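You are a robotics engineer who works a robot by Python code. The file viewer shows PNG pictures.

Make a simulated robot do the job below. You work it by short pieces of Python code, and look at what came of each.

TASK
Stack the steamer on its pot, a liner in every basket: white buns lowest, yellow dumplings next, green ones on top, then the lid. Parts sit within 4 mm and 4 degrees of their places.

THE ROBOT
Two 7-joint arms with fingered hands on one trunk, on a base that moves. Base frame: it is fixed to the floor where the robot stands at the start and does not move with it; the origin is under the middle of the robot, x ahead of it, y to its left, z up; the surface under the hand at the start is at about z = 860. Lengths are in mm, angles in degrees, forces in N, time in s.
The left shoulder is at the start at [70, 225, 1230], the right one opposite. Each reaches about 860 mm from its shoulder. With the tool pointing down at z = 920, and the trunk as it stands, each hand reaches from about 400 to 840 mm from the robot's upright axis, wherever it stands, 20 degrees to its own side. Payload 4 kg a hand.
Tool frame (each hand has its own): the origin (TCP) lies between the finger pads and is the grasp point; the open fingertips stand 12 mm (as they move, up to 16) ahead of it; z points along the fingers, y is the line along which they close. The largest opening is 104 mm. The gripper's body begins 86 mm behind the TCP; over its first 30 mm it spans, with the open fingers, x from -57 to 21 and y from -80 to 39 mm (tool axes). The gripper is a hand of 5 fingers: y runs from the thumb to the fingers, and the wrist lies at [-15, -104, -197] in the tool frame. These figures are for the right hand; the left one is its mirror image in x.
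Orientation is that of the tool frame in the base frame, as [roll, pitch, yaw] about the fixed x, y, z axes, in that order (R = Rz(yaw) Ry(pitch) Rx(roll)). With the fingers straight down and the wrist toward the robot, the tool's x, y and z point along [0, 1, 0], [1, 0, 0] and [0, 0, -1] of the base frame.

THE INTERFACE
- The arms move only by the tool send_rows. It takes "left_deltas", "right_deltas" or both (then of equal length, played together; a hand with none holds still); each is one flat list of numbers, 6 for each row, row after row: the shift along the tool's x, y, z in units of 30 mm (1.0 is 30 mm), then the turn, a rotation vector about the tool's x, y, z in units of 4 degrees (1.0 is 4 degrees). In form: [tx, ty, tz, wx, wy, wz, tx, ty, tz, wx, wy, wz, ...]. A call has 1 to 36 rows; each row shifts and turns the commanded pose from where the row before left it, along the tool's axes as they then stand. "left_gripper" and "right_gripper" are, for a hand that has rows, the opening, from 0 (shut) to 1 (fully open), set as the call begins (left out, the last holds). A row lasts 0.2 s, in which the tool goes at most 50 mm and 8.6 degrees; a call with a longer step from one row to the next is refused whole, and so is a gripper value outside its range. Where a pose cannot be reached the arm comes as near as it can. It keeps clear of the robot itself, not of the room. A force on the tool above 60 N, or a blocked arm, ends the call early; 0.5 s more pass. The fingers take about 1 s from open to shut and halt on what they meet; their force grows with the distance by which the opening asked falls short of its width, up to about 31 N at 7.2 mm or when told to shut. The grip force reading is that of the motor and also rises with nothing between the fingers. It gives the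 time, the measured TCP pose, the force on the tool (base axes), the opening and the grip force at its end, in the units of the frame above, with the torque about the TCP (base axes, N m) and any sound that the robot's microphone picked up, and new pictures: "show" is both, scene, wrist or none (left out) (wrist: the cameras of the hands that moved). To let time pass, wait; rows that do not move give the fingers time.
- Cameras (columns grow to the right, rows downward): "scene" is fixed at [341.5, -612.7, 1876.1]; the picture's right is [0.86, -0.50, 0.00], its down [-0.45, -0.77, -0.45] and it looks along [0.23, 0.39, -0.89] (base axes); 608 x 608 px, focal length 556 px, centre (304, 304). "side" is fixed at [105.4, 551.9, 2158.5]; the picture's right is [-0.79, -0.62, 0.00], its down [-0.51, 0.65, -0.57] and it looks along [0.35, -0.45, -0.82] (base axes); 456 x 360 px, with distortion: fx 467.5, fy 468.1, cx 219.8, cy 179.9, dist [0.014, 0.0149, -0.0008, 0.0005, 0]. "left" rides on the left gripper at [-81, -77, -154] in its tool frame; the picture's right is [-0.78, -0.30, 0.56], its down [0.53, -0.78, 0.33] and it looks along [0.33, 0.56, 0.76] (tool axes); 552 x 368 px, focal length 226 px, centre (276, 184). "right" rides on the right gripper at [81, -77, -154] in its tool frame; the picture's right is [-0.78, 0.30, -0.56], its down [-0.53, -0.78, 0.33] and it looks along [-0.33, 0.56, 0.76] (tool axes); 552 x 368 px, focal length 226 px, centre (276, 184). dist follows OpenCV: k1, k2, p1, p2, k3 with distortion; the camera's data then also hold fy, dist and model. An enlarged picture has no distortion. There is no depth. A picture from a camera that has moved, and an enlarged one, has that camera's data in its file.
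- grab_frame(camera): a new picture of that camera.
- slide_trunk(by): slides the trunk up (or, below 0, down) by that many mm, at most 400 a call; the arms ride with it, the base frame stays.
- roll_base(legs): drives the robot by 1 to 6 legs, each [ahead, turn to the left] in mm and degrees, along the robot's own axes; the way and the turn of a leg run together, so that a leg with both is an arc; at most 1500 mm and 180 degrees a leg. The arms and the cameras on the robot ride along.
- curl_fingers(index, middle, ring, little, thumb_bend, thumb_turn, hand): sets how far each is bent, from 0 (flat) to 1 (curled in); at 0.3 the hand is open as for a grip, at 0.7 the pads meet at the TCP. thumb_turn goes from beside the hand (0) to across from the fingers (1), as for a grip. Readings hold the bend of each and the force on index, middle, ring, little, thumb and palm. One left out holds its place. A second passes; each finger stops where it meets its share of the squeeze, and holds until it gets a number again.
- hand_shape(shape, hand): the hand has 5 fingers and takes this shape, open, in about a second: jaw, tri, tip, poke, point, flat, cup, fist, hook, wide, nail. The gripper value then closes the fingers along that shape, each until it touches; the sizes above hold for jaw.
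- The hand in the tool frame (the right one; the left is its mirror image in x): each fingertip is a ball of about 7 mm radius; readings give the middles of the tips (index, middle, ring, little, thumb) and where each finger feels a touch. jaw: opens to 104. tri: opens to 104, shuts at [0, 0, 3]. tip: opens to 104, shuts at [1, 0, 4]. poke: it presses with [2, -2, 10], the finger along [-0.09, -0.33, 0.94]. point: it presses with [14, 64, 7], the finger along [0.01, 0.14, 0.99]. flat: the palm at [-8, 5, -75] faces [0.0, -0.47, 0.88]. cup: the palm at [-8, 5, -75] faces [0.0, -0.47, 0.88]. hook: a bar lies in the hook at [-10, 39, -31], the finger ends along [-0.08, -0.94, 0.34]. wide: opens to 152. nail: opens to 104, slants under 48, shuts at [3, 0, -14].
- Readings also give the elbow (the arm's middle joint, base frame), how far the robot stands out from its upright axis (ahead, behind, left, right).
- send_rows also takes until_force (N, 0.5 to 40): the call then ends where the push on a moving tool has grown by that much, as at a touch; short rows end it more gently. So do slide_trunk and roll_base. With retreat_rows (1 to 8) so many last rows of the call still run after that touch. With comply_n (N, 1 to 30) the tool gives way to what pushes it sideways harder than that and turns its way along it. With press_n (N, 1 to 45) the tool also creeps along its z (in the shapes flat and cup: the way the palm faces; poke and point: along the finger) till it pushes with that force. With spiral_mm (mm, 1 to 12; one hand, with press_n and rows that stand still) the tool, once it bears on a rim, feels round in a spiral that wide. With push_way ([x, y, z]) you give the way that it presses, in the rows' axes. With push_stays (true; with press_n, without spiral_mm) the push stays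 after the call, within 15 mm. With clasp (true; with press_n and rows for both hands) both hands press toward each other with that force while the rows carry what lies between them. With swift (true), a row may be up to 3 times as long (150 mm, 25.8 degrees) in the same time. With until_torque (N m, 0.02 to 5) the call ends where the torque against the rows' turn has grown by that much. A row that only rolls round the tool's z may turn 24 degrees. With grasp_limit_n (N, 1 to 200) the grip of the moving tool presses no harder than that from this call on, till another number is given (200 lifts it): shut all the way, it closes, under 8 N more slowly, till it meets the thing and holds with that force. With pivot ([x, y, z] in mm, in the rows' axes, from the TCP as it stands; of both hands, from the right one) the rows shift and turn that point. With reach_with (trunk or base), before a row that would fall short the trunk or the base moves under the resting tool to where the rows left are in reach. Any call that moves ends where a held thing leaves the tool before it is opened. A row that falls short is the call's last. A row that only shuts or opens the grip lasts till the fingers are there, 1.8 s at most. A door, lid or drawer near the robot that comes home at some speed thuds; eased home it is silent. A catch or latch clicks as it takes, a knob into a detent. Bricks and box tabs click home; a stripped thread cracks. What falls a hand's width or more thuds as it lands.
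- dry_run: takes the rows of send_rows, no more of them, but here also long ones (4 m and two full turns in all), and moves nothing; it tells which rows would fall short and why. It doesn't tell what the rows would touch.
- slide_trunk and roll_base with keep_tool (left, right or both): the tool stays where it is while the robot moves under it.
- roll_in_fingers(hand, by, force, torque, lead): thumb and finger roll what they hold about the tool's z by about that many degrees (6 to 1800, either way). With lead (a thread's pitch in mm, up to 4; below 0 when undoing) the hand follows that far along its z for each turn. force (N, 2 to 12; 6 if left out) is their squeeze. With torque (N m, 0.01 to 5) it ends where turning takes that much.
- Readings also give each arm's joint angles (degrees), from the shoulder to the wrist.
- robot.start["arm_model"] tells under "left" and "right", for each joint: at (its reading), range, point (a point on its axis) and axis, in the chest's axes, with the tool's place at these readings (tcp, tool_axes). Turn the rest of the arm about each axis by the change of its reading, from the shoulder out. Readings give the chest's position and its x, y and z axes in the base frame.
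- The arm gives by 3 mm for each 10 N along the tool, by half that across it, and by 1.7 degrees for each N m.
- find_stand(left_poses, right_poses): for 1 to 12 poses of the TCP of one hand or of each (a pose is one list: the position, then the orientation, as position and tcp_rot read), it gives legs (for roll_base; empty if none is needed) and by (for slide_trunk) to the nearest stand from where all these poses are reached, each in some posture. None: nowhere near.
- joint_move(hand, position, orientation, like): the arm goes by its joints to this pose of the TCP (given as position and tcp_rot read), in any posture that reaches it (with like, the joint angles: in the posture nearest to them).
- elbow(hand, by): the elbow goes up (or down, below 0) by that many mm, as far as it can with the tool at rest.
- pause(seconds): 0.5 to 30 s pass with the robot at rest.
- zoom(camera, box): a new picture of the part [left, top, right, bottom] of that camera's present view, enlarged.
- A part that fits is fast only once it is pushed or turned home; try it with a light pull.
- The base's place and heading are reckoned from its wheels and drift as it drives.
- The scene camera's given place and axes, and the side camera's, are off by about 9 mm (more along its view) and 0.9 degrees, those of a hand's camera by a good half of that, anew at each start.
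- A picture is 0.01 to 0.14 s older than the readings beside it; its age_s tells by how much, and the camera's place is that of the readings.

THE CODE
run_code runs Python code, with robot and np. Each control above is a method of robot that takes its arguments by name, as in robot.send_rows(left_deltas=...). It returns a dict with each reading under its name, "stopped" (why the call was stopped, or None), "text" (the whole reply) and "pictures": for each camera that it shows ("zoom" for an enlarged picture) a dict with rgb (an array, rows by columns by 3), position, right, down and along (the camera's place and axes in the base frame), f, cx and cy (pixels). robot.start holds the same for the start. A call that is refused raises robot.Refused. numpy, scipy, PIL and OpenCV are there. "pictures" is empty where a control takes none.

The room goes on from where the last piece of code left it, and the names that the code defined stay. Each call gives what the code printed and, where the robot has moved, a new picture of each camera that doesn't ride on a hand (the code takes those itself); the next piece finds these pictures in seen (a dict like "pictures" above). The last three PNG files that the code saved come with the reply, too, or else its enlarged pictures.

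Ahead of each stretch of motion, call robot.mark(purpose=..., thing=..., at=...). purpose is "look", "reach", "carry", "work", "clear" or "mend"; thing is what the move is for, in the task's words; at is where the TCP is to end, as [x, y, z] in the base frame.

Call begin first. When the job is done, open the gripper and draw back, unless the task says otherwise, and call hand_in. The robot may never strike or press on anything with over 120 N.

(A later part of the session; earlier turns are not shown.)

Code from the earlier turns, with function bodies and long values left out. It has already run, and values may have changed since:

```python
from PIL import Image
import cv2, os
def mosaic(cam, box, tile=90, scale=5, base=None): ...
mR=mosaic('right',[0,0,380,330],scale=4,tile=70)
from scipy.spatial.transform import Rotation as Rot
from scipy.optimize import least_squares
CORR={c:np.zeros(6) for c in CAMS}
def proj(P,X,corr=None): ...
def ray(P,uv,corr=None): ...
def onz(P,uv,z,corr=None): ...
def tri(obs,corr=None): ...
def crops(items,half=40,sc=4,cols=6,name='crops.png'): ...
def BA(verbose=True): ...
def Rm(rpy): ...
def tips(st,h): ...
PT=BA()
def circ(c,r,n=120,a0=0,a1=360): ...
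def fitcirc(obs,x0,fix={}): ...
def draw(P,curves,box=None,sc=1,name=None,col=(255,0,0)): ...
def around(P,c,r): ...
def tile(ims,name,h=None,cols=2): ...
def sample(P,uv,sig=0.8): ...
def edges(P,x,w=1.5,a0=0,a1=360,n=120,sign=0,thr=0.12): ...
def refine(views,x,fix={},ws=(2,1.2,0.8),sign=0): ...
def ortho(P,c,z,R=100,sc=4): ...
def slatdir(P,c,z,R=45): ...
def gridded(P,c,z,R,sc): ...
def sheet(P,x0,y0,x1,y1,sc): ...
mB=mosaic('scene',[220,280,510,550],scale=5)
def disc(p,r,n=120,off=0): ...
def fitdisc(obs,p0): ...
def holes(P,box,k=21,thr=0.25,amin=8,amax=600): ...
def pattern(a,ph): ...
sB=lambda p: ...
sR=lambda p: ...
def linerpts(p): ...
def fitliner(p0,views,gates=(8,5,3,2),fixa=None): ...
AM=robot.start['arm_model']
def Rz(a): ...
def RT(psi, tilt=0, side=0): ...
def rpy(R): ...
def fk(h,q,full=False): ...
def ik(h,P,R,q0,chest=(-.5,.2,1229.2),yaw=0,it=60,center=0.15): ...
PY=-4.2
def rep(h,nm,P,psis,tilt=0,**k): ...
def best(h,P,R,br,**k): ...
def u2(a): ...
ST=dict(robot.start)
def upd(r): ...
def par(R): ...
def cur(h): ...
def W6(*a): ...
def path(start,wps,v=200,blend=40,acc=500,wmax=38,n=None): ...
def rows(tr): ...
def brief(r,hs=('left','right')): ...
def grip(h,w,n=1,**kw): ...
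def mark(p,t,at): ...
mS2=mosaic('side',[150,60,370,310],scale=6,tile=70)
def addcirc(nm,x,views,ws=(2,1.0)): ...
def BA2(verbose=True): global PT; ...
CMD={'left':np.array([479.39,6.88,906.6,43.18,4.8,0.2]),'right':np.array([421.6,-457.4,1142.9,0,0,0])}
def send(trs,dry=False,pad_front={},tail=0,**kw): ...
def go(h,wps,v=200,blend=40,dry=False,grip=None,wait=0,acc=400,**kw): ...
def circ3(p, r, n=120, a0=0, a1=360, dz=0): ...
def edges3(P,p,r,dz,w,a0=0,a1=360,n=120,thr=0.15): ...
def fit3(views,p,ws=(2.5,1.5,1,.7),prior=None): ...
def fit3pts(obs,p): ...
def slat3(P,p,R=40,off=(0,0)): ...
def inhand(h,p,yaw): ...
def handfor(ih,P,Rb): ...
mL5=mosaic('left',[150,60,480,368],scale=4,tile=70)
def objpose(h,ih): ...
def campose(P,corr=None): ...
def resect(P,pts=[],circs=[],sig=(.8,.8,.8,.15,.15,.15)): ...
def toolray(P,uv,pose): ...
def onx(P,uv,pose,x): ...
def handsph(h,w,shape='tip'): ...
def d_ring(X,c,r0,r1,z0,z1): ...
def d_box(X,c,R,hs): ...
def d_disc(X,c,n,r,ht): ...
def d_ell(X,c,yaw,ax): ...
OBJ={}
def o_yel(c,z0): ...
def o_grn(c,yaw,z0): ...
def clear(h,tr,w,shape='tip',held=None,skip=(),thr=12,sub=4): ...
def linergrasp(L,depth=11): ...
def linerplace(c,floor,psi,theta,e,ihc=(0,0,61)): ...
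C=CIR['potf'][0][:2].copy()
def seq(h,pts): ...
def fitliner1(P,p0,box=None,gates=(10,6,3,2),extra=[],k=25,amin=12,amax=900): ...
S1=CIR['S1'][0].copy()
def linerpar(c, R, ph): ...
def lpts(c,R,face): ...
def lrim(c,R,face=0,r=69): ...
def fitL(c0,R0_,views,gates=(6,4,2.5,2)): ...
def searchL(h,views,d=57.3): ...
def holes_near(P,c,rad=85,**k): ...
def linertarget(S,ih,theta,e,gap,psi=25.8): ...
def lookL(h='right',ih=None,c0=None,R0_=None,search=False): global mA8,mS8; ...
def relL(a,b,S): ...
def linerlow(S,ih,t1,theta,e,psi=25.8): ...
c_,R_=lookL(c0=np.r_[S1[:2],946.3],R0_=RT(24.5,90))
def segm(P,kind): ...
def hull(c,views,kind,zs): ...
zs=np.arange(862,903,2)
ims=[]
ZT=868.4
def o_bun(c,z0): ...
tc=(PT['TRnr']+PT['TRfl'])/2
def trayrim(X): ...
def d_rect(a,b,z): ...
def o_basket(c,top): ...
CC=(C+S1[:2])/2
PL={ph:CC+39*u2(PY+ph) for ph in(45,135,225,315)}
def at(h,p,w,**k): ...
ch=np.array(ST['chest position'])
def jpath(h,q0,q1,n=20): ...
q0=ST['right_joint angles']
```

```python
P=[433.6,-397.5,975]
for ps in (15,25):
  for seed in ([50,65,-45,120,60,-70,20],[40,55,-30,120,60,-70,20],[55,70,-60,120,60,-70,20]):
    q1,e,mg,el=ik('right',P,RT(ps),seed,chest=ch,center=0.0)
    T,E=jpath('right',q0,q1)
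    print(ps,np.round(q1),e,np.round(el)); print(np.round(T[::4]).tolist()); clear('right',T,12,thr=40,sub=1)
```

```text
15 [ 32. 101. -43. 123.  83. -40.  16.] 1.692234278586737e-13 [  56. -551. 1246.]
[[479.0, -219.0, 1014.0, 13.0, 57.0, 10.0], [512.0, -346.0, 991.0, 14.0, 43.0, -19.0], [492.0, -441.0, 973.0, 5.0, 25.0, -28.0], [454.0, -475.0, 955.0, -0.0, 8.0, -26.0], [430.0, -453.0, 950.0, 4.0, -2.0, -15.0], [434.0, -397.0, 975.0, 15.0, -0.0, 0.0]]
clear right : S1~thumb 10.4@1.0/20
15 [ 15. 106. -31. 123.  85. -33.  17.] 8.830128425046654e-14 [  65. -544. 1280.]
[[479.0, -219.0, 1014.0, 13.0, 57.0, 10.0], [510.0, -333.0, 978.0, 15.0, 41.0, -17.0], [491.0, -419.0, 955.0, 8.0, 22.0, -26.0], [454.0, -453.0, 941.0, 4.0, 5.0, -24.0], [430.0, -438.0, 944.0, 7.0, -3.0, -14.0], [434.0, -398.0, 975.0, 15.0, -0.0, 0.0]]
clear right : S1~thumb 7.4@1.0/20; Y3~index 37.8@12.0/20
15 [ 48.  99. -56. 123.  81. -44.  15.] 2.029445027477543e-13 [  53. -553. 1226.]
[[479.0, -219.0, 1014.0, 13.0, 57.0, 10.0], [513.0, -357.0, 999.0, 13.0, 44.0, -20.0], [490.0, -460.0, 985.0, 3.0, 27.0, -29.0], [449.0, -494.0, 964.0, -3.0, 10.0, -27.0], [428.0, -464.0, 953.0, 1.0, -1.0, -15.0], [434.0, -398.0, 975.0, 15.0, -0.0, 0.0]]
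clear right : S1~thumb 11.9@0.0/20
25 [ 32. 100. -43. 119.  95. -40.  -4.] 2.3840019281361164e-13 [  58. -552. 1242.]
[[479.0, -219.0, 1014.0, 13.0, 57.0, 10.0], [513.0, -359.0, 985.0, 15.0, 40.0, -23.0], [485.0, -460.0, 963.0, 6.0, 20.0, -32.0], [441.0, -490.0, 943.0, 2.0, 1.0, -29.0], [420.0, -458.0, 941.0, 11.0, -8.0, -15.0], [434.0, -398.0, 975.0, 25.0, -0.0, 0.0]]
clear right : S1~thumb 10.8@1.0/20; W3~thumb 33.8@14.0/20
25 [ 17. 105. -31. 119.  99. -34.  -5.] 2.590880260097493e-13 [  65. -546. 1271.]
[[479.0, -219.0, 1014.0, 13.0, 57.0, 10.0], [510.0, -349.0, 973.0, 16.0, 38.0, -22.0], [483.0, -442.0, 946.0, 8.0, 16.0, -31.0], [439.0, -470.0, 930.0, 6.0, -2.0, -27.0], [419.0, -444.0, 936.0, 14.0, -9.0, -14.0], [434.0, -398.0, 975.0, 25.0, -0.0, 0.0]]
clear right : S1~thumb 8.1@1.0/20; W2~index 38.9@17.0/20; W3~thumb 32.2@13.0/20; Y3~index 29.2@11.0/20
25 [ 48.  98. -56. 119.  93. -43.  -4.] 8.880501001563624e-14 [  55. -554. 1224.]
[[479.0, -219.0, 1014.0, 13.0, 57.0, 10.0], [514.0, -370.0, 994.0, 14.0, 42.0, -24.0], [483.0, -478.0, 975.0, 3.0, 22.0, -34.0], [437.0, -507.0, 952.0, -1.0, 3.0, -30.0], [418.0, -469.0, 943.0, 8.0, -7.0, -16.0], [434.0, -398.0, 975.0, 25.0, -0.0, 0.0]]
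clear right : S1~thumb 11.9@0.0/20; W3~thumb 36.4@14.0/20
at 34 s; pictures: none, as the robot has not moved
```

```python
def ikel(h,P,R,seed,ez,chest):
    lim=np.array(AM[h]['range'])
    def res(q):
        p,r_,pts,_=fk(h,q,True); return np.r_[p+chest-P,300*Rot.from_matrix(R@r_.T).as_rotvec(),0.3*(pts[3][2]+chest[2]-ez)]
    s=least_squares(res,np.clip(seed,lim[:,0]+2,lim[:,1]-2),bounds=(lim[:,0]+1,lim[:,1]-1)); return s.x,np.linalg.norm(s.fun),fk(h,s.x,True)[2][3]+chest
for z in(975,950):
 for ps in (15,25):
  for ez in (1100,1050):
    q1,e,el=ikel('right',np.r_[433.6,-397.5,z],RT(ps),[10,60,0,120,70,-70,10],ez,ch)
    T,E=jpath('right',q0,q1)
    print(z,ps,np.round(q1),round(e,1),np.round(el)); print(np.round(T[::4]).tolist()); clear('right',T,12,thr=40,sub=1)
```

```text
975 15 [-21.  72.  29. 123.  73. -68.   9.] 0.0 [  52. -541. 1100.]
[[479.0, -219.0, 1014.0, 13.0, 57.0, 10.0], [524.0, -344.0, 1016.0, 6.0, 51.0, -14.0], [513.0, -439.0, 1001.0, -5.0, 37.0, -24.0], [478.0, -476.0, 974.0, -10.0, 18.0, -24.0], [448.0, -454.0, 958.0, -4.0, 2.0, -15.0], [434.0, -397.0, 975.0, 15.0, -0.0, -0.0]]
clear right : S1~thumb 11.9@0.0/20
975 15 [-10.  63.  24. 123.  69. -77.   5.] 0.0 [  63. -522. 1050.]
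[[479.0, -219.0, 1014.0, 13.0, 57.0, 10.0], [526.0, -358.0, 1032.0, 4.0, 54.0, -15.0], [509.0, -464.0, 1022.0, -10.0, 41.0, -24.0], [470.0, -502.0, 989.0, -17.0, 21.0, -24.0], [442.0, -470.0, 963.0, -9.0, 2.0, -16.0], [434.0, -398.0, 975.0, 15.0, -0.0, -0.0]]
clear right : S1~thumb 11.9@0.0/20
975 25 [-20.  72.  28. 119.  81. -67.  -5.] 0.0 [  56. -541. 1100.]
[[479.0, -219.0, 1014.0, 13.0, 57.0, 10.0], [526.0, -354.0, 1012.0, 8.0, 50.0, -18.0], [511.0, -454.0, 993.0, -3.0, 33.0, -28.0], [471.0, -488.0, 964.0, -8.0, 12.0, -28.0], [442.0, -460.0, 950.0, 2.0, -3.0, -16.0], [434.0, -398.0, 975.0, 25.0, -0.0, -0.0]]
clear right : S1~thumb 11.9@0.0/20
975 25 [ -8.  63.  24. 119.  76. -78.  -7.] 0.0 [  68. -522. 1050.]
[[479.0, -219.0, 1014.0, 13.0, 57.0, 10.0], [528.0, -368.0, 1029.0, 6.0, 53.0, -19.0], [507.0, -479.0, 1016.0, -8.0, 37.0, -29.0], [464.0, -514.0, 980.0, -15.0, 15.0, -28.0], [437.0, -475.0, 956.0, -3.0, -3.0, -17.0], [434.0, -398.0, 975.0, 25.0, -0.0, -0.0]]
clear right : S1~thumb 11.9@0.0/20
950 15 [-25.  72.  27. 122.  71. -63.   9.] 0.0 [  47. -541. 1100.]
[[479.0, -219.0, 1014.0, 13.0, 57.0, 10.0], [521.0, -342.0, 1007.0, 7.0, 50.0, -14.0], [509.0, -434.0, 986.0, -3.0, 35.0, -24.0], [474.0, -471.0, 956.0, -8.0, 16.0, -24.0], [445.0, -451.0, 937.0, -2.0, 1.0, -15.0], [434.0, -398.0, 950.0, 15.0, 0.0, -0.0]]
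clear right : S1~thumb 11.9@0.0/20; W2~index 34.8@19.0/20; Y3~index 35.5@15.0/20
950 15 [-14.  63.  23. 122.  67. -73.   5.] 0.0 [  53. -521. 1050.]
[[479.0, -219.0, 1014.0, 13.0, 57.0, 10.0], [523.0, -356.0, 1023.0, 5.0, 53.0, -15.0], [507.0, -459.0, 1006.0, -8.0, 39.0, -25.0], [468.0, -497.0, 970.0, -14.0, 19.0, -25.0], [440.0, -468.0, 942.0, -7.0, 2.0, -16.0], [434.0, -397.0, 950.0, 15.0, -0.0, -0.0]]
clear right : S1~thumb 11.9@0.0/20; W2~index 36.4@19.0/20
950 25 [-23.  72.  26. 119.  80. -63.  -6.] 0.0 [  50. -541. 1100.]
[[479.0, -219.0, 1014.0, 13.0, 57.0, 10.0], [523.0, -352.0, 1003.0, 9.0, 48.0, -18.0], [506.0, -450.0, 978.0, -2.0, 31.0, -29.0], [467.0, -484.0, 946.0, -5.0, 10.0, -28.0], [439.0, -457.0, 929.0, 4.0, -4.0, -16.0], [434.0, -398.0, 950.0, 25.0, -0.0, -0.0]]
clear right : S1~thumb 11.9@0.0/20; W2~index 31.2@19.0/20; W3~thumb 36.6@15.0/20; Y3~index 30.0@15.0/20
950 25 [-12.  63.  23. 119.  75. -73.  -8.] 0.0 [  58. -522. 1050.]
[[479.0, -219.0, 1014.0, 13.0, 57.0, 10.0], [525.0, -366.0, 1020.0, 7.0, 52.0, -19.0], [504.0, -475.0, 1000.0, -6.0, 35.0, -29.0], [461.0, -509.0, 962.0, -12.0, 13.0, -28.0], [435.0, -473.0, 935.0, -1.0, -4.0, -17.0], [434.0, -397.0, 950.0, 25.0, 0.0, -0.0]]
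clear right : S1~thumb 11.9@0.0/20; W2~index 33.0@19.0/20; W3~thumb 33.8@15.0/20; Y3~index 38.8@16.0/20
at 34 s; pictures: none, as the robot has not moved
```

```python
gW2=W6(PT['W2'][:2],881.5,30)
mark('reach','white bun',gW2)
r=upd(robot.joint_move(hand='right',position=[433.6,-397.5,975],orientation=[180,0,115],like=[-8,63,24,119,76,-78,-7])); brief(r,['right'])
CMD['right']=W6(433.6,-397.5,975,25); print(cur('right')-CMD['right'], ST['chest position'], cur('left')-CMD['left'])
mR5=mosaic('right',[60,60,360,330],scale=3,tile=90)
for n in ['W1','W2','Y1','Y2','Y3']: print(n,proj(mR5,PT[n]))
Image.fromarray(draw(mR5,[np.array([PT[n] for n in ['W1','W2','W3','W4','Y1','Y2','Y3','Y4']])],sc=1.5)).save('a1.png')
```

```text
t 37.7 stopped None
  right [ 434.5 -396.2  973.9   25.    -0.     0. ] F [0.6, -0.2, 0.1] T [-0.02, 0.0, -0.03] w 13.9 gf 0.1 ff [0.1, 0.0, 0.0, 0.1, 0.1, 0.0]
     q [-8.2, 62.9, 23.4, 118.9, 76.4, -77.5, -7.1] elb [70.1, -520.3, 1048.1] tips [[1.1, 13.3, 2.9], [-8.0, -3.9, -47.0], [-25.3, -6.8, -55.7], [-36.3, -9.2, -61.9], [0.6, -13.9, 2.4]]
[ 0.9  1.3 -1.1 -0.  -0.   0. ] [0.5, 0.0, 1194.4] [-1.43  0.43 -0.8  -0.08  0.4  -0.1 ]
W1 [437.41 348.66]
W2 [523.46 535.61]
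Y1 [573.31 310.17]
Y2 [652.74 443.27]
Y3 [732.72 575.98]
at 38 s; pictures: scene, side, a1.png
```

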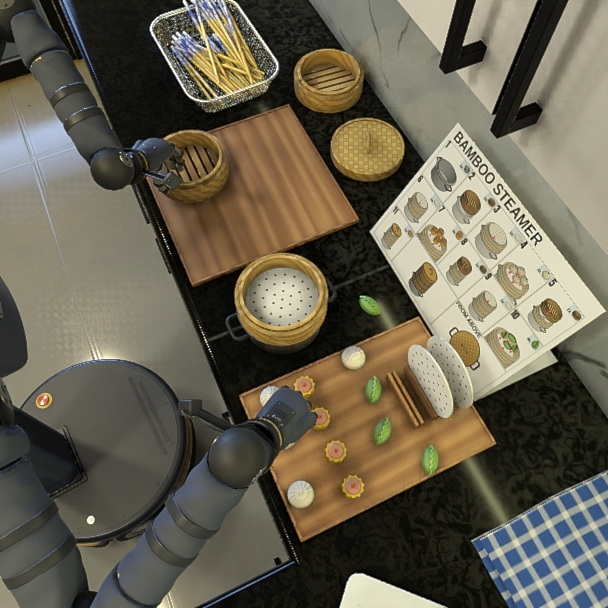

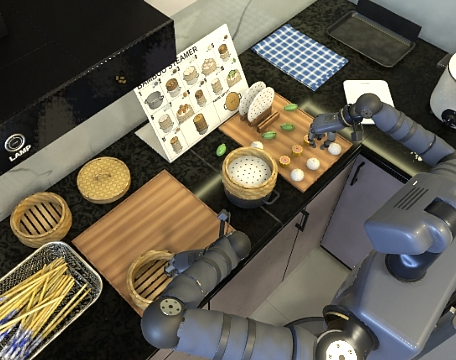

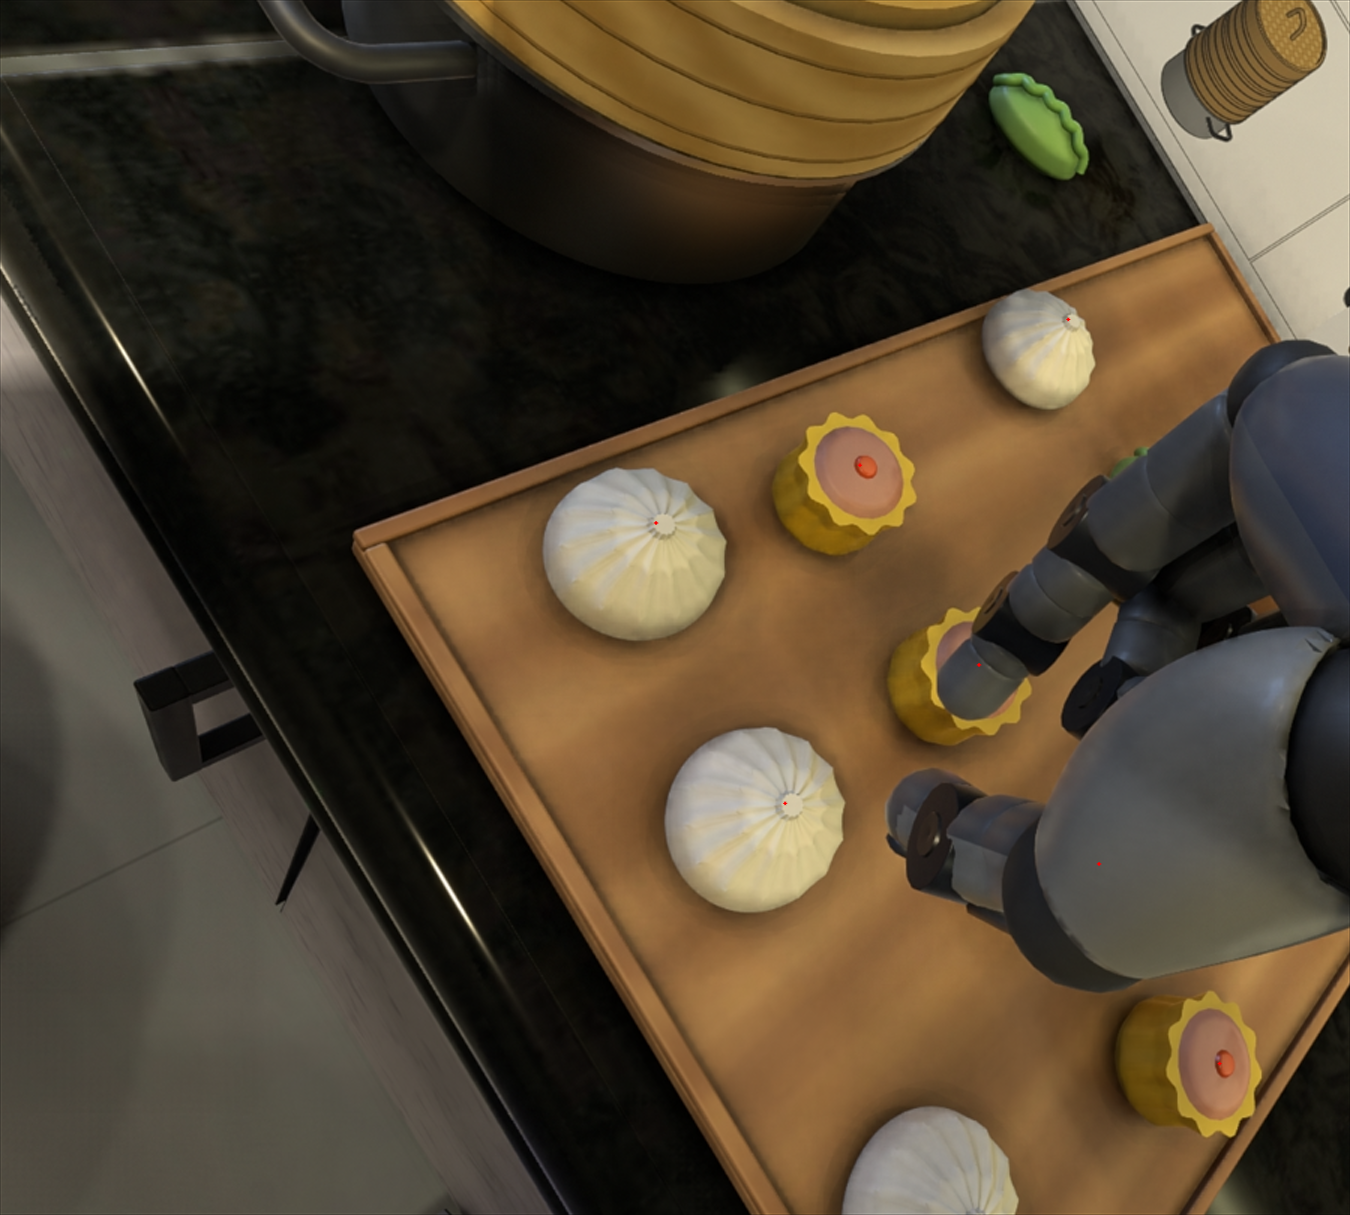

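```python
d=onz(mR5,(791/1.5,805/1.5),899.3)-PT['W2']; print(d)
gW2=W6(PT['W2'][:2]+0.6*d[:2],882,30)
r=go('right',[gW2+[0,0,25,0,0,0],gW2],v=[150,60],blend=10,acc=300,grip=60)
mR6=mosaic('right',[150,130,330,310],scale=4,tile=95)
Image.fromarray(mR6['rgb']).save('a1.png')
```

```text
[ 0.92 -1.21  0.02]
t 39.4 stopped None
  right [ 433.8 -398.5  879.6   30.1    0.2    0. ] F [-0.8, 0.1, -0.2] T [0.04, 0.02, -0.01] w 59.0 gf 0.1 ff [0.0, 0.1, 0.0, 0.0, 0.0, 0.1]
     q [-12.7, 55.9, 17.0, 113.1, 72.0, -68.7, -20.6] elb [48.4, -502.6, 1013.2] tips [[0.0, 37.0, 4.6], [-8.0, -3.9, -47.0], [-25.3, -6.8, -55.7], [-36.3, -9.2, -61.9], [-0.3, -38.0, 3.0]]
  > right joints allow a turn about the tool's z of: [90.0, -170.0]
   err right [-0.34 -0.24 -2.4   0.1   0.2   0.  ] 7 rows
at 39 s; pictures: scene, side, a1.png
```

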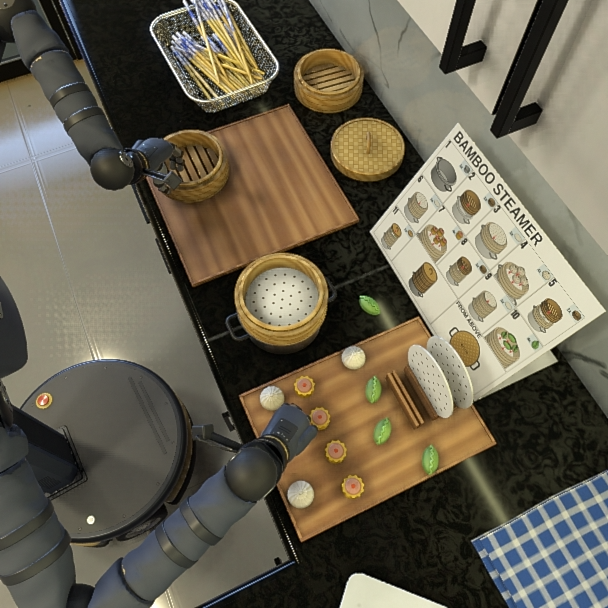

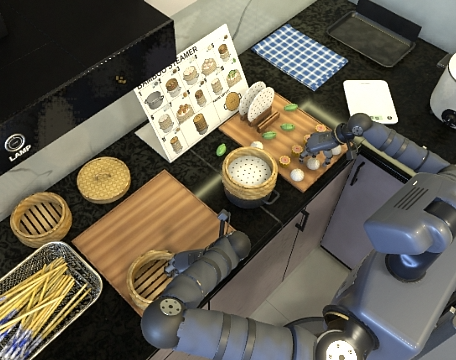

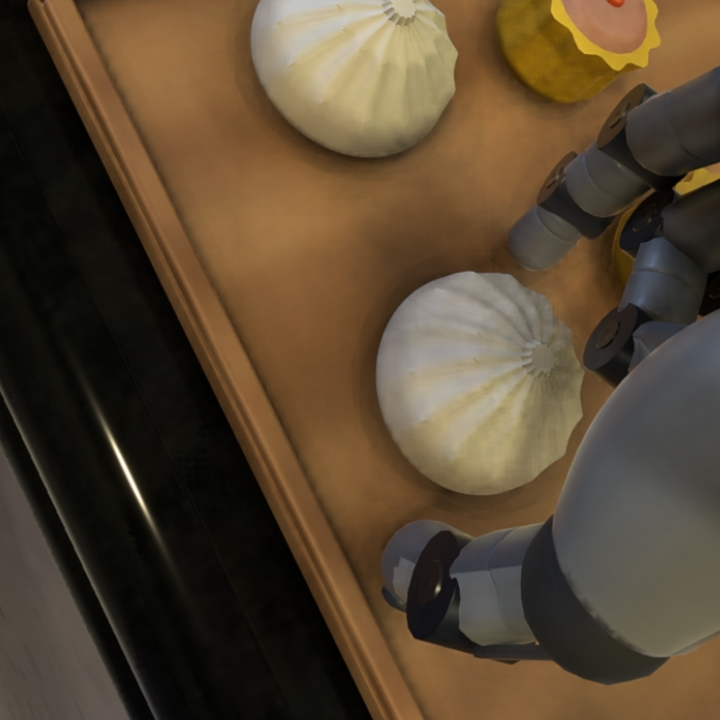

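```python
r=grip('right',0,n=2,grasp_limit_n=8); print(r.get('right_touch'))
def wristpic(h='right',box=(150,130,330,310)): return mosaic(h,list(box),scale=4,tile=100)
mR6=wristpic()
c=cur('right'); print(onz(mR6,(540,357),899.3),c)
Image.fromarray(mR6['rgb']).save('a1.png')
```

```text
t 40.9 stopped None
  right [ 434.3 -399.2  882.1   29.9    0.2   -0.1] F [0.2, 0.3, 0.4] T [0.0, 0.0, -0.03] w 39.4 gf 8.1 ff [6.5, 0.0, 0.0, 0.0, 6.4, 0.0]
     q [-12.7, 55.9, 17.1, 113.1, 72.1, -68.7, -20.5] elb [48.4, -502.6, 1013.2] tips [[0.2, 24.4, 4.1], [-7.5, -4.2, -50.7], [-25.7, -6.4, -57.7], [-36.3, -7.7, -65.5], [-0.6, -27.7, 3.6]]
  > right joints allow a turn about the tool's z of: [90.0, -170.0]
[[1.2, 20.5, 5.4], None, None, None, [0.8, -22.7, 3.9]]
[ 434.55 -398.32  899.3 ] [ 434.3 -399.2  882.1   29.9    0.2   -0.1]
at 41 s; pictures: scene, side, a1.png
```

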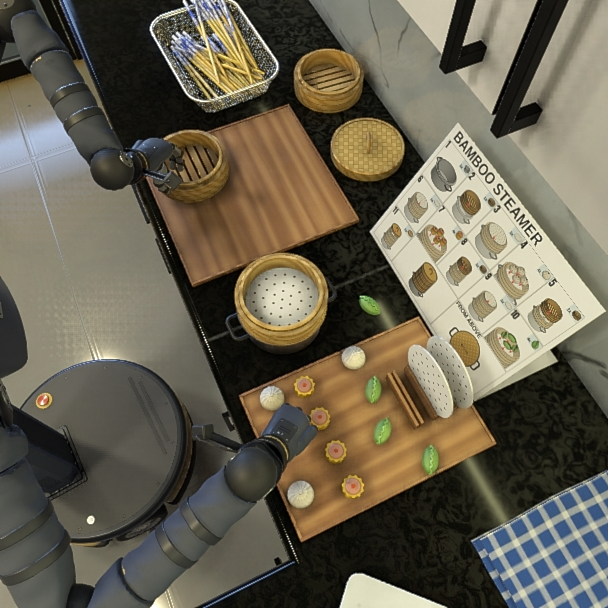

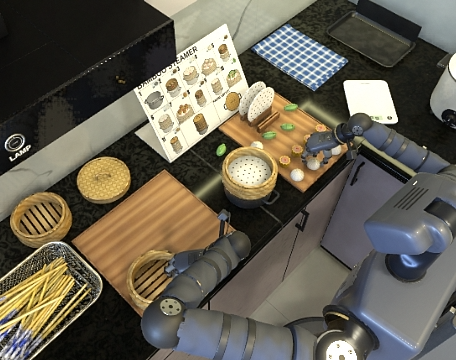

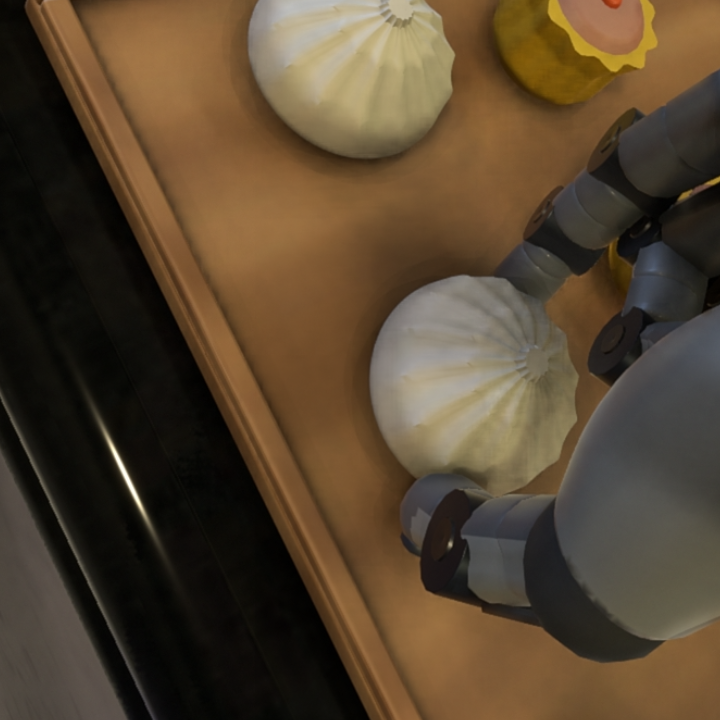

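```python
LIN={1:(c_.copy(),R_.copy())}; ZL=947.6
k=onz(mR6,(533,361),899.3); c=cur('right'); ihW=RT(*c[3:]).T@(np.r_[k[:2],ZT]-c[:3]); print('bun base in hand',ihW)
def placepose(xy,z0,psi,ih,tilt=0): 
    return np.r_[np.r_[xy,z0]-RT(psi,tilt)@ih,psi,tilt,0]
pW=placepose(PL[135],ZL,38,ihW); OBJ.pop('W2',None)
mark('carry','white bun',pW)
def carrypath(c,p,ztop,hover,v=220):
    return path(c,[np.r_[c[:2]+(p-c)[:2]*0.12,ztop,c[3:]+(p-c)[3:]*.35],np.r_[p[:2],ztop,p[3:]],p+[0,0,hover+15,0,0,0],p+[0,0,hover,0,0,0]],v=[v,v,130,45],blend=[45,28,5,0],acc=420)
def heldball(ih,r,hh): return np.array([[ih[0],ih[1],ih[2]-r*0.55,r*0.55]]+[[ih[0]+(r-9)*np.cos(a),ih[1]+(r-9)*np.sin(a),ih[2]-9,9] for a in np.linspace(0,6.28,13)])
tr=carrypath(CMD['right'],pW,1028,7)
clear('right',tr,40,held=heldball(ihW,22.75,31),thr=20,skip=['table','trayrim'])
r=send({'right':tr},tail=1)
mR7=wristpic(box=(110,90,350,330))
def onliner(P,lin,gates=(14,9,5,3)):
    h=holes(P,[0,0,P['rgb'].shape[1],P['rgb'].shape[0]],k=29,amin=40,amax=600); X=lpts(*lin,1); P['dc']=np.zeros(6)
    for g in gates:
        q=proj(P,X); D=np.linalg.norm(q[:,None]-h[None],axis=2); ok=D.min(1)<g
        if g==gates[0]:
            dd=h[D.argmin(1)[ok]]-q[ok]; med=np.median(dd,0); ok[ok]=np.linalg.norm(dd-med,axis=1)<5
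        hh=h[D.argmin(1)[ok]]
        def res(d): P['dc']=d; return np.r_[d/np.array([2,2,2,.2,.2,.2]),((proj(P,X[ok])-hh)/0.4).ravel()]
        s=least_squares(res,P['dc'],loss='soft_l1'); P['dc']=s.x
    t,R=campose(P); t0,R0_=campose(P,CORR); c=cur(P['cam'])[:3]
    tcp=t+R@R0_.T@(c-t0); print('holes',ok.sum(),'rms %.2f'%np.sqrt(np.mean(s.fun[6:]**2)*.16),'true-read',tcp-c); return tcp-c
dE=onliner(mR7,LIN[1])
c=cur('right'); b=c[:3]+dE+RT(*c[3:])@ihW; print('bun base',b,'target',PL[135])
Image.fromarray(draw(mR7,[lpts(*LIN[1],1),circ(b+[0,0,9],22.75,50),b+[0,0,31],circ(S1,71.2)],sc=1.3)).save('a1.png')
```

```text
bun base in hand [ 1.83 -0.93 13.69]
clear right : S1~index 6.4@13.0/13; S1~held 8.8@11.0/13; Y2~middle 19.7@0.0/13
t 44.0 stopped None
  right [ 527.6 -156.6  969.5   38.1    0.2    0. ] F [-0.5, -0.3, -0.3] T [-0.02, -0.02, 0.03] w 38.4 gf 7.7 ff [6.5, 0.1, 0.0, 0.1, 6.5, 0.0]
     q [43.9, 40.2, -34.7, 113.4, 57.1, -83.3, 9.8] elb [263.1, -427.0, 1021.6] tips [[0.2, 24.4, 4.1], [-8.2, -2.2, -58.1], [-24.2, -5.4, -64.9], [-37.3, -5.6, -69.5], [-0.6, -27.7, 3.6]]
  > right joints allow a turn about the tool's z of: [60.0, -180.0]
   err right [-0.16  1.16  1.21  0.1   0.2   0.  ] 14 rows
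holes 8 rms 0.22 true-read [-0.48  1.64  0.55]
bun base [ 525.29 -154.07  956.35] target [ 525.9 -156.9]
at 44 s; pictures: scene, side, a1.png
```

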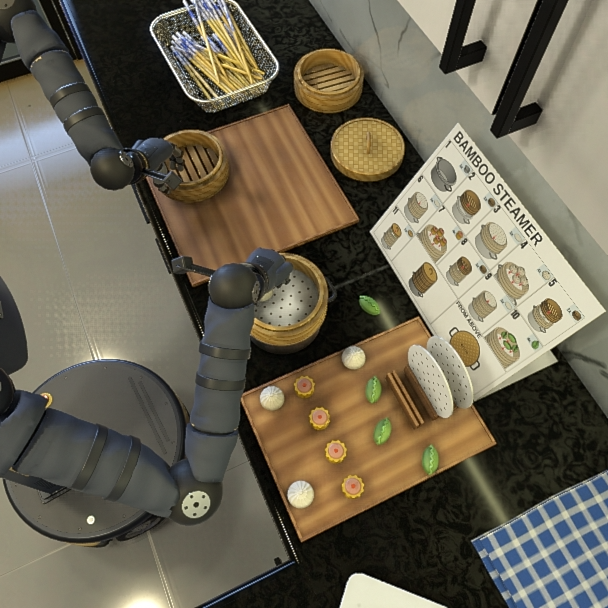

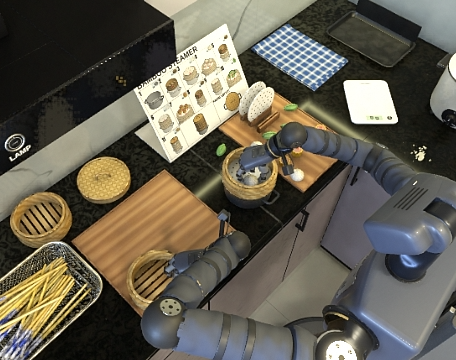

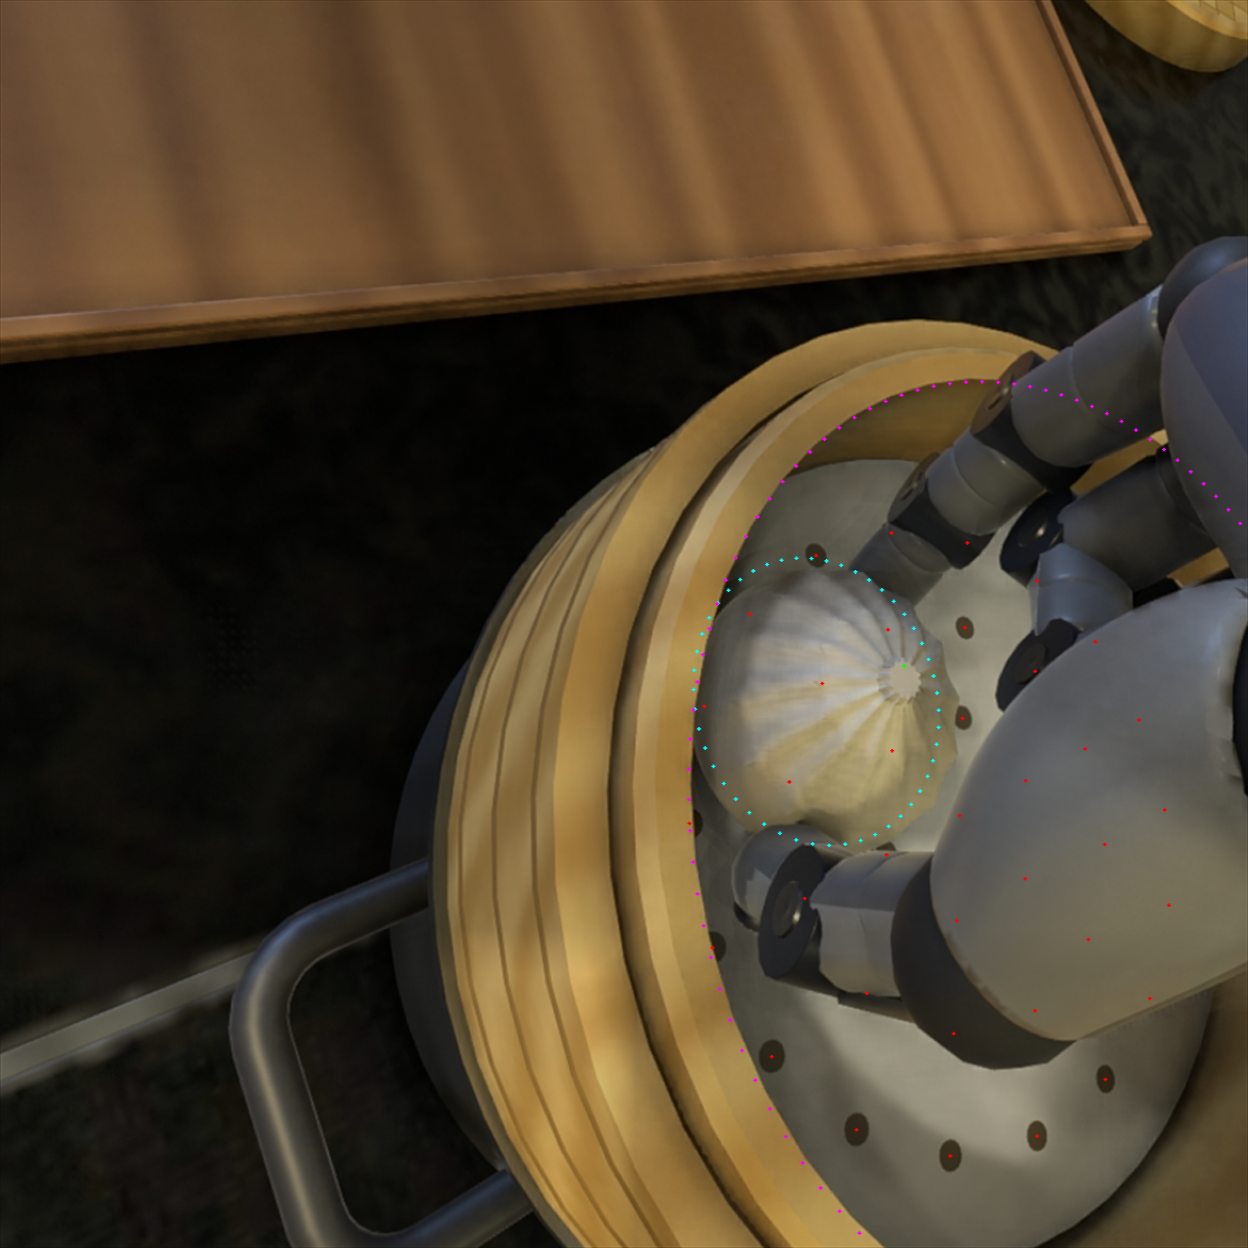

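```python
kb=onz(mR7,(901/1.3,680/1.3),b[2]+31); print(kb, 'in hand',RT(*c[3:]).T@(kb-[0,0,31]-c[:3]-dE), r.get('right_touch'))
e=c-CMD['right']
t=CMD['right']+np.r_[PL[135]-kb[:2],ZL-b[2]-0.3,0,0,0]+np.r_[0.5*e[:3],0,0,0]
mark('carry','white bun',t)
r=go('right',[t],v=25,acc=100,tail=1,until_force=3); print(r.get('right_mean force'))
```

```text
[ 523.65 -155.59  987.35] in hand [ 1.65 -3.16 13.69] [[1.8, 21.8, 4.7], None, None, None, [0.1, -23.4, 4.6]]
t 45.8 stopped stopped in row 5 (right hand): the force on the tool changed by as much as was asked; the commanded pose now lies on the row's line, as far along as the tool got
  right [ 529.4 -157.   961.7   38.1    0.2    0. ] F [0.8, -0.4, 0.9] T [-0.01, 0.01, -0.01] w 38.4 gf 7.8 ff [7.0, 0.0, 0.0, 0.1, 6.9, 0.1]
     q [43.2, 40.1, -35.0, 112.7, 56.5, -82.2, 9.2] elb [262.2, -428.9, 1017.3] tips [[0.2, 24.4, 4.1], [-8.2, -2.2, -58.1], [-24.2, -5.4, -64.9], [-37.3, -5.6, -69.5], [-0.6, -27.7, 3.6]]
  > right joints allow a turn about the tool's z of: [150.0, -180.0]
  > stopped in row 5 (right hand): the force on the tool changed by as much as was asked; the commanded pose now lies on the row's line, as far along as the tool got
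   err right [-0.53  1.49  1.86  0.1   0.2   0.  ] 5 rows
None
at 46 s; pictures: scene, side
```

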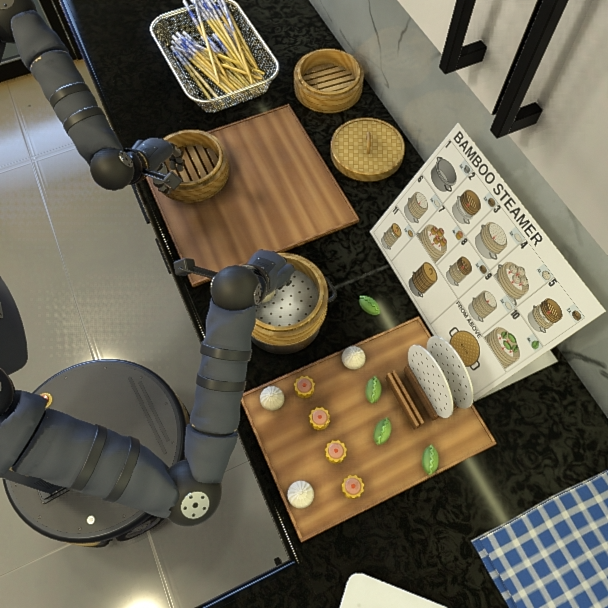

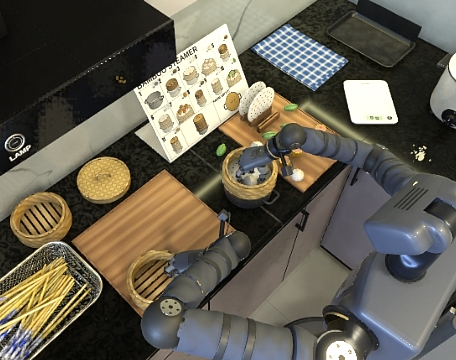

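```python
CMD['right']=np.r_[t[:2],961.0,t[3:]]
def send(trs,dry=False,pad_front={},tail=0,**kw):
    trs={h:np.vstack([np.repeat(t[:1],pad_front.get(h,0),0),t]) for h,t in trs.items()}
    N=max(len(t) for t in trs.values())+tail
    a={h+'_deltas':rows(np.vstack([t,np.repeat(t[-1:],N-len(t),0)])) for h,t in trs.items()}
    if dry:
        r=robot.dry_run(**a); print(N-1,'rows:',r['text'].split('\n')[0]); return r
    r=upd(robot.send_rows(**a,**kw))
    for h,t in trs.items():
        if not r['stopped']: CMD[h]=t[-1].copy()
        elif 'as far along' in r['stopped']:
            T=np.vstack([a_+(b_-a_)*s for a_,b_ in zip(t[:-1],t[1:]) for s in np.arange(20)/20]+[t[-1]])
            CMD[h]=T[np.linalg.norm(T[:,:3]-cur(h)[:3],axis=1).argmin()].copy()
        else: CMD[h]=cur(h)
    brief(r,list(trs))
    for h,t in trs.items(): print('   err',h,cur(h)-t[-1],N-1,'rows')
    return r
def fetchpath(c,g,ztop,zin=None,v=230):
    zin=zin or g[2]+60
    return path(c,[np.r_[c[:2],ztop,c[3:]],np.r_[g[:2]+(c-g)[:2]*0.15,ztop,g[3:]+(c-g)[3:]*.2],np.r_[g[:2],zin,g[3:]],g+[0,0,14,0,0,0],g],v=[140,v,v,150,45],blend=[22,45,15,5,0],acc=420)
OBJ['p135']=o_bun(PL[135],ZL)
gW=W6(PT['W1'][:2]+[0.4,-0.5],882.3,12)
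tr=fetchpath(CMD['right'],gW,1018)
clear('right',tr,54,thr=10,skip=['table'])
mark('clear','white bun',tr[4]); grip('right',54)
mark('reach','white bun',gW)
r=send({'right':tr})
def lookbasket(sc=6):
    global mA9,mS9
    mA9=mosaic('scene',[210,200,350,350],scale=sc); mS9=mosaic('side',[205,120,295,215],scale=9,tile=70)
lookbasket()
mR7=wristpic()
cv=[np.array([np.r_[PL[ph],ZL+31] for ph in PL])]
tile([draw(mA9,cv),draw(mS9,cv)],'a2.png'); Image.fromarray(mR7['rgb']).save('a1.png')
```

```text
clear right : S1~index 3.3@0.0/11; W1~thumb 4.1@11.0/11; Y1~index 6.6@11.0/11; trayrim~thumb 9.9@11.0/11; p135~thumb 2.4@0.0/11
t 47.3 stopped None
  right [ 530.1 -157.3  960.4   38.1    0.2    0. ] F [-1.1, -0.4, 0.2] T [-0.01, -0.01, 0.03] w 53.5 gf 0.0 ff [0.0, 0.0, 0.0, 0.0, 0.0, 0.0]
     q [43.2, 40.1, -35.0, 112.7, 56.5, -82.2, 9.2] elb [262.2, -428.9, 1017.3] tips [[0.1, 33.3, 4.1], [-7.7, -3.5, -46.8], [-25.3, -5.2, -56.5], [-35.7, -8.0, -62.1], [-0.7, -34.4, 3.2]]
  > right joints allow a turn about the tool's z of: [150.0, -180.0]
t 49.8 stopped None
  right [ 449.3 -324.5  882.1   12.     0.4    0.2] F [0.0, 0.2, -0.8] T [-0.01, -0.01, 0.02] w 53.8 gf 0.1 ff [0.0, 0.0, 0.1, 0.0, 0.1, 0.1]
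     q [-1.2, 66.0, -9.0, 124.9, 48.9, -61.5, 26.5] elb [87.9, -524.5, 1055.5] tips [[0.4, 33.5, 3.4], [-7.7, -3.5, -46.8], [-24.0, -6.9, -55.7], [-36.8, -8.0, -61.9], [-0.7, -34.4, 3.2]]
  > right joints allow a turn about the tool's z of: [70.0, -200.0]
   err right [-0.77  0.76 -0.2  -0.    0.4   0.2 ] 11 rows
at 50 s; pictures: scene, side, a2.png, a1.png
```

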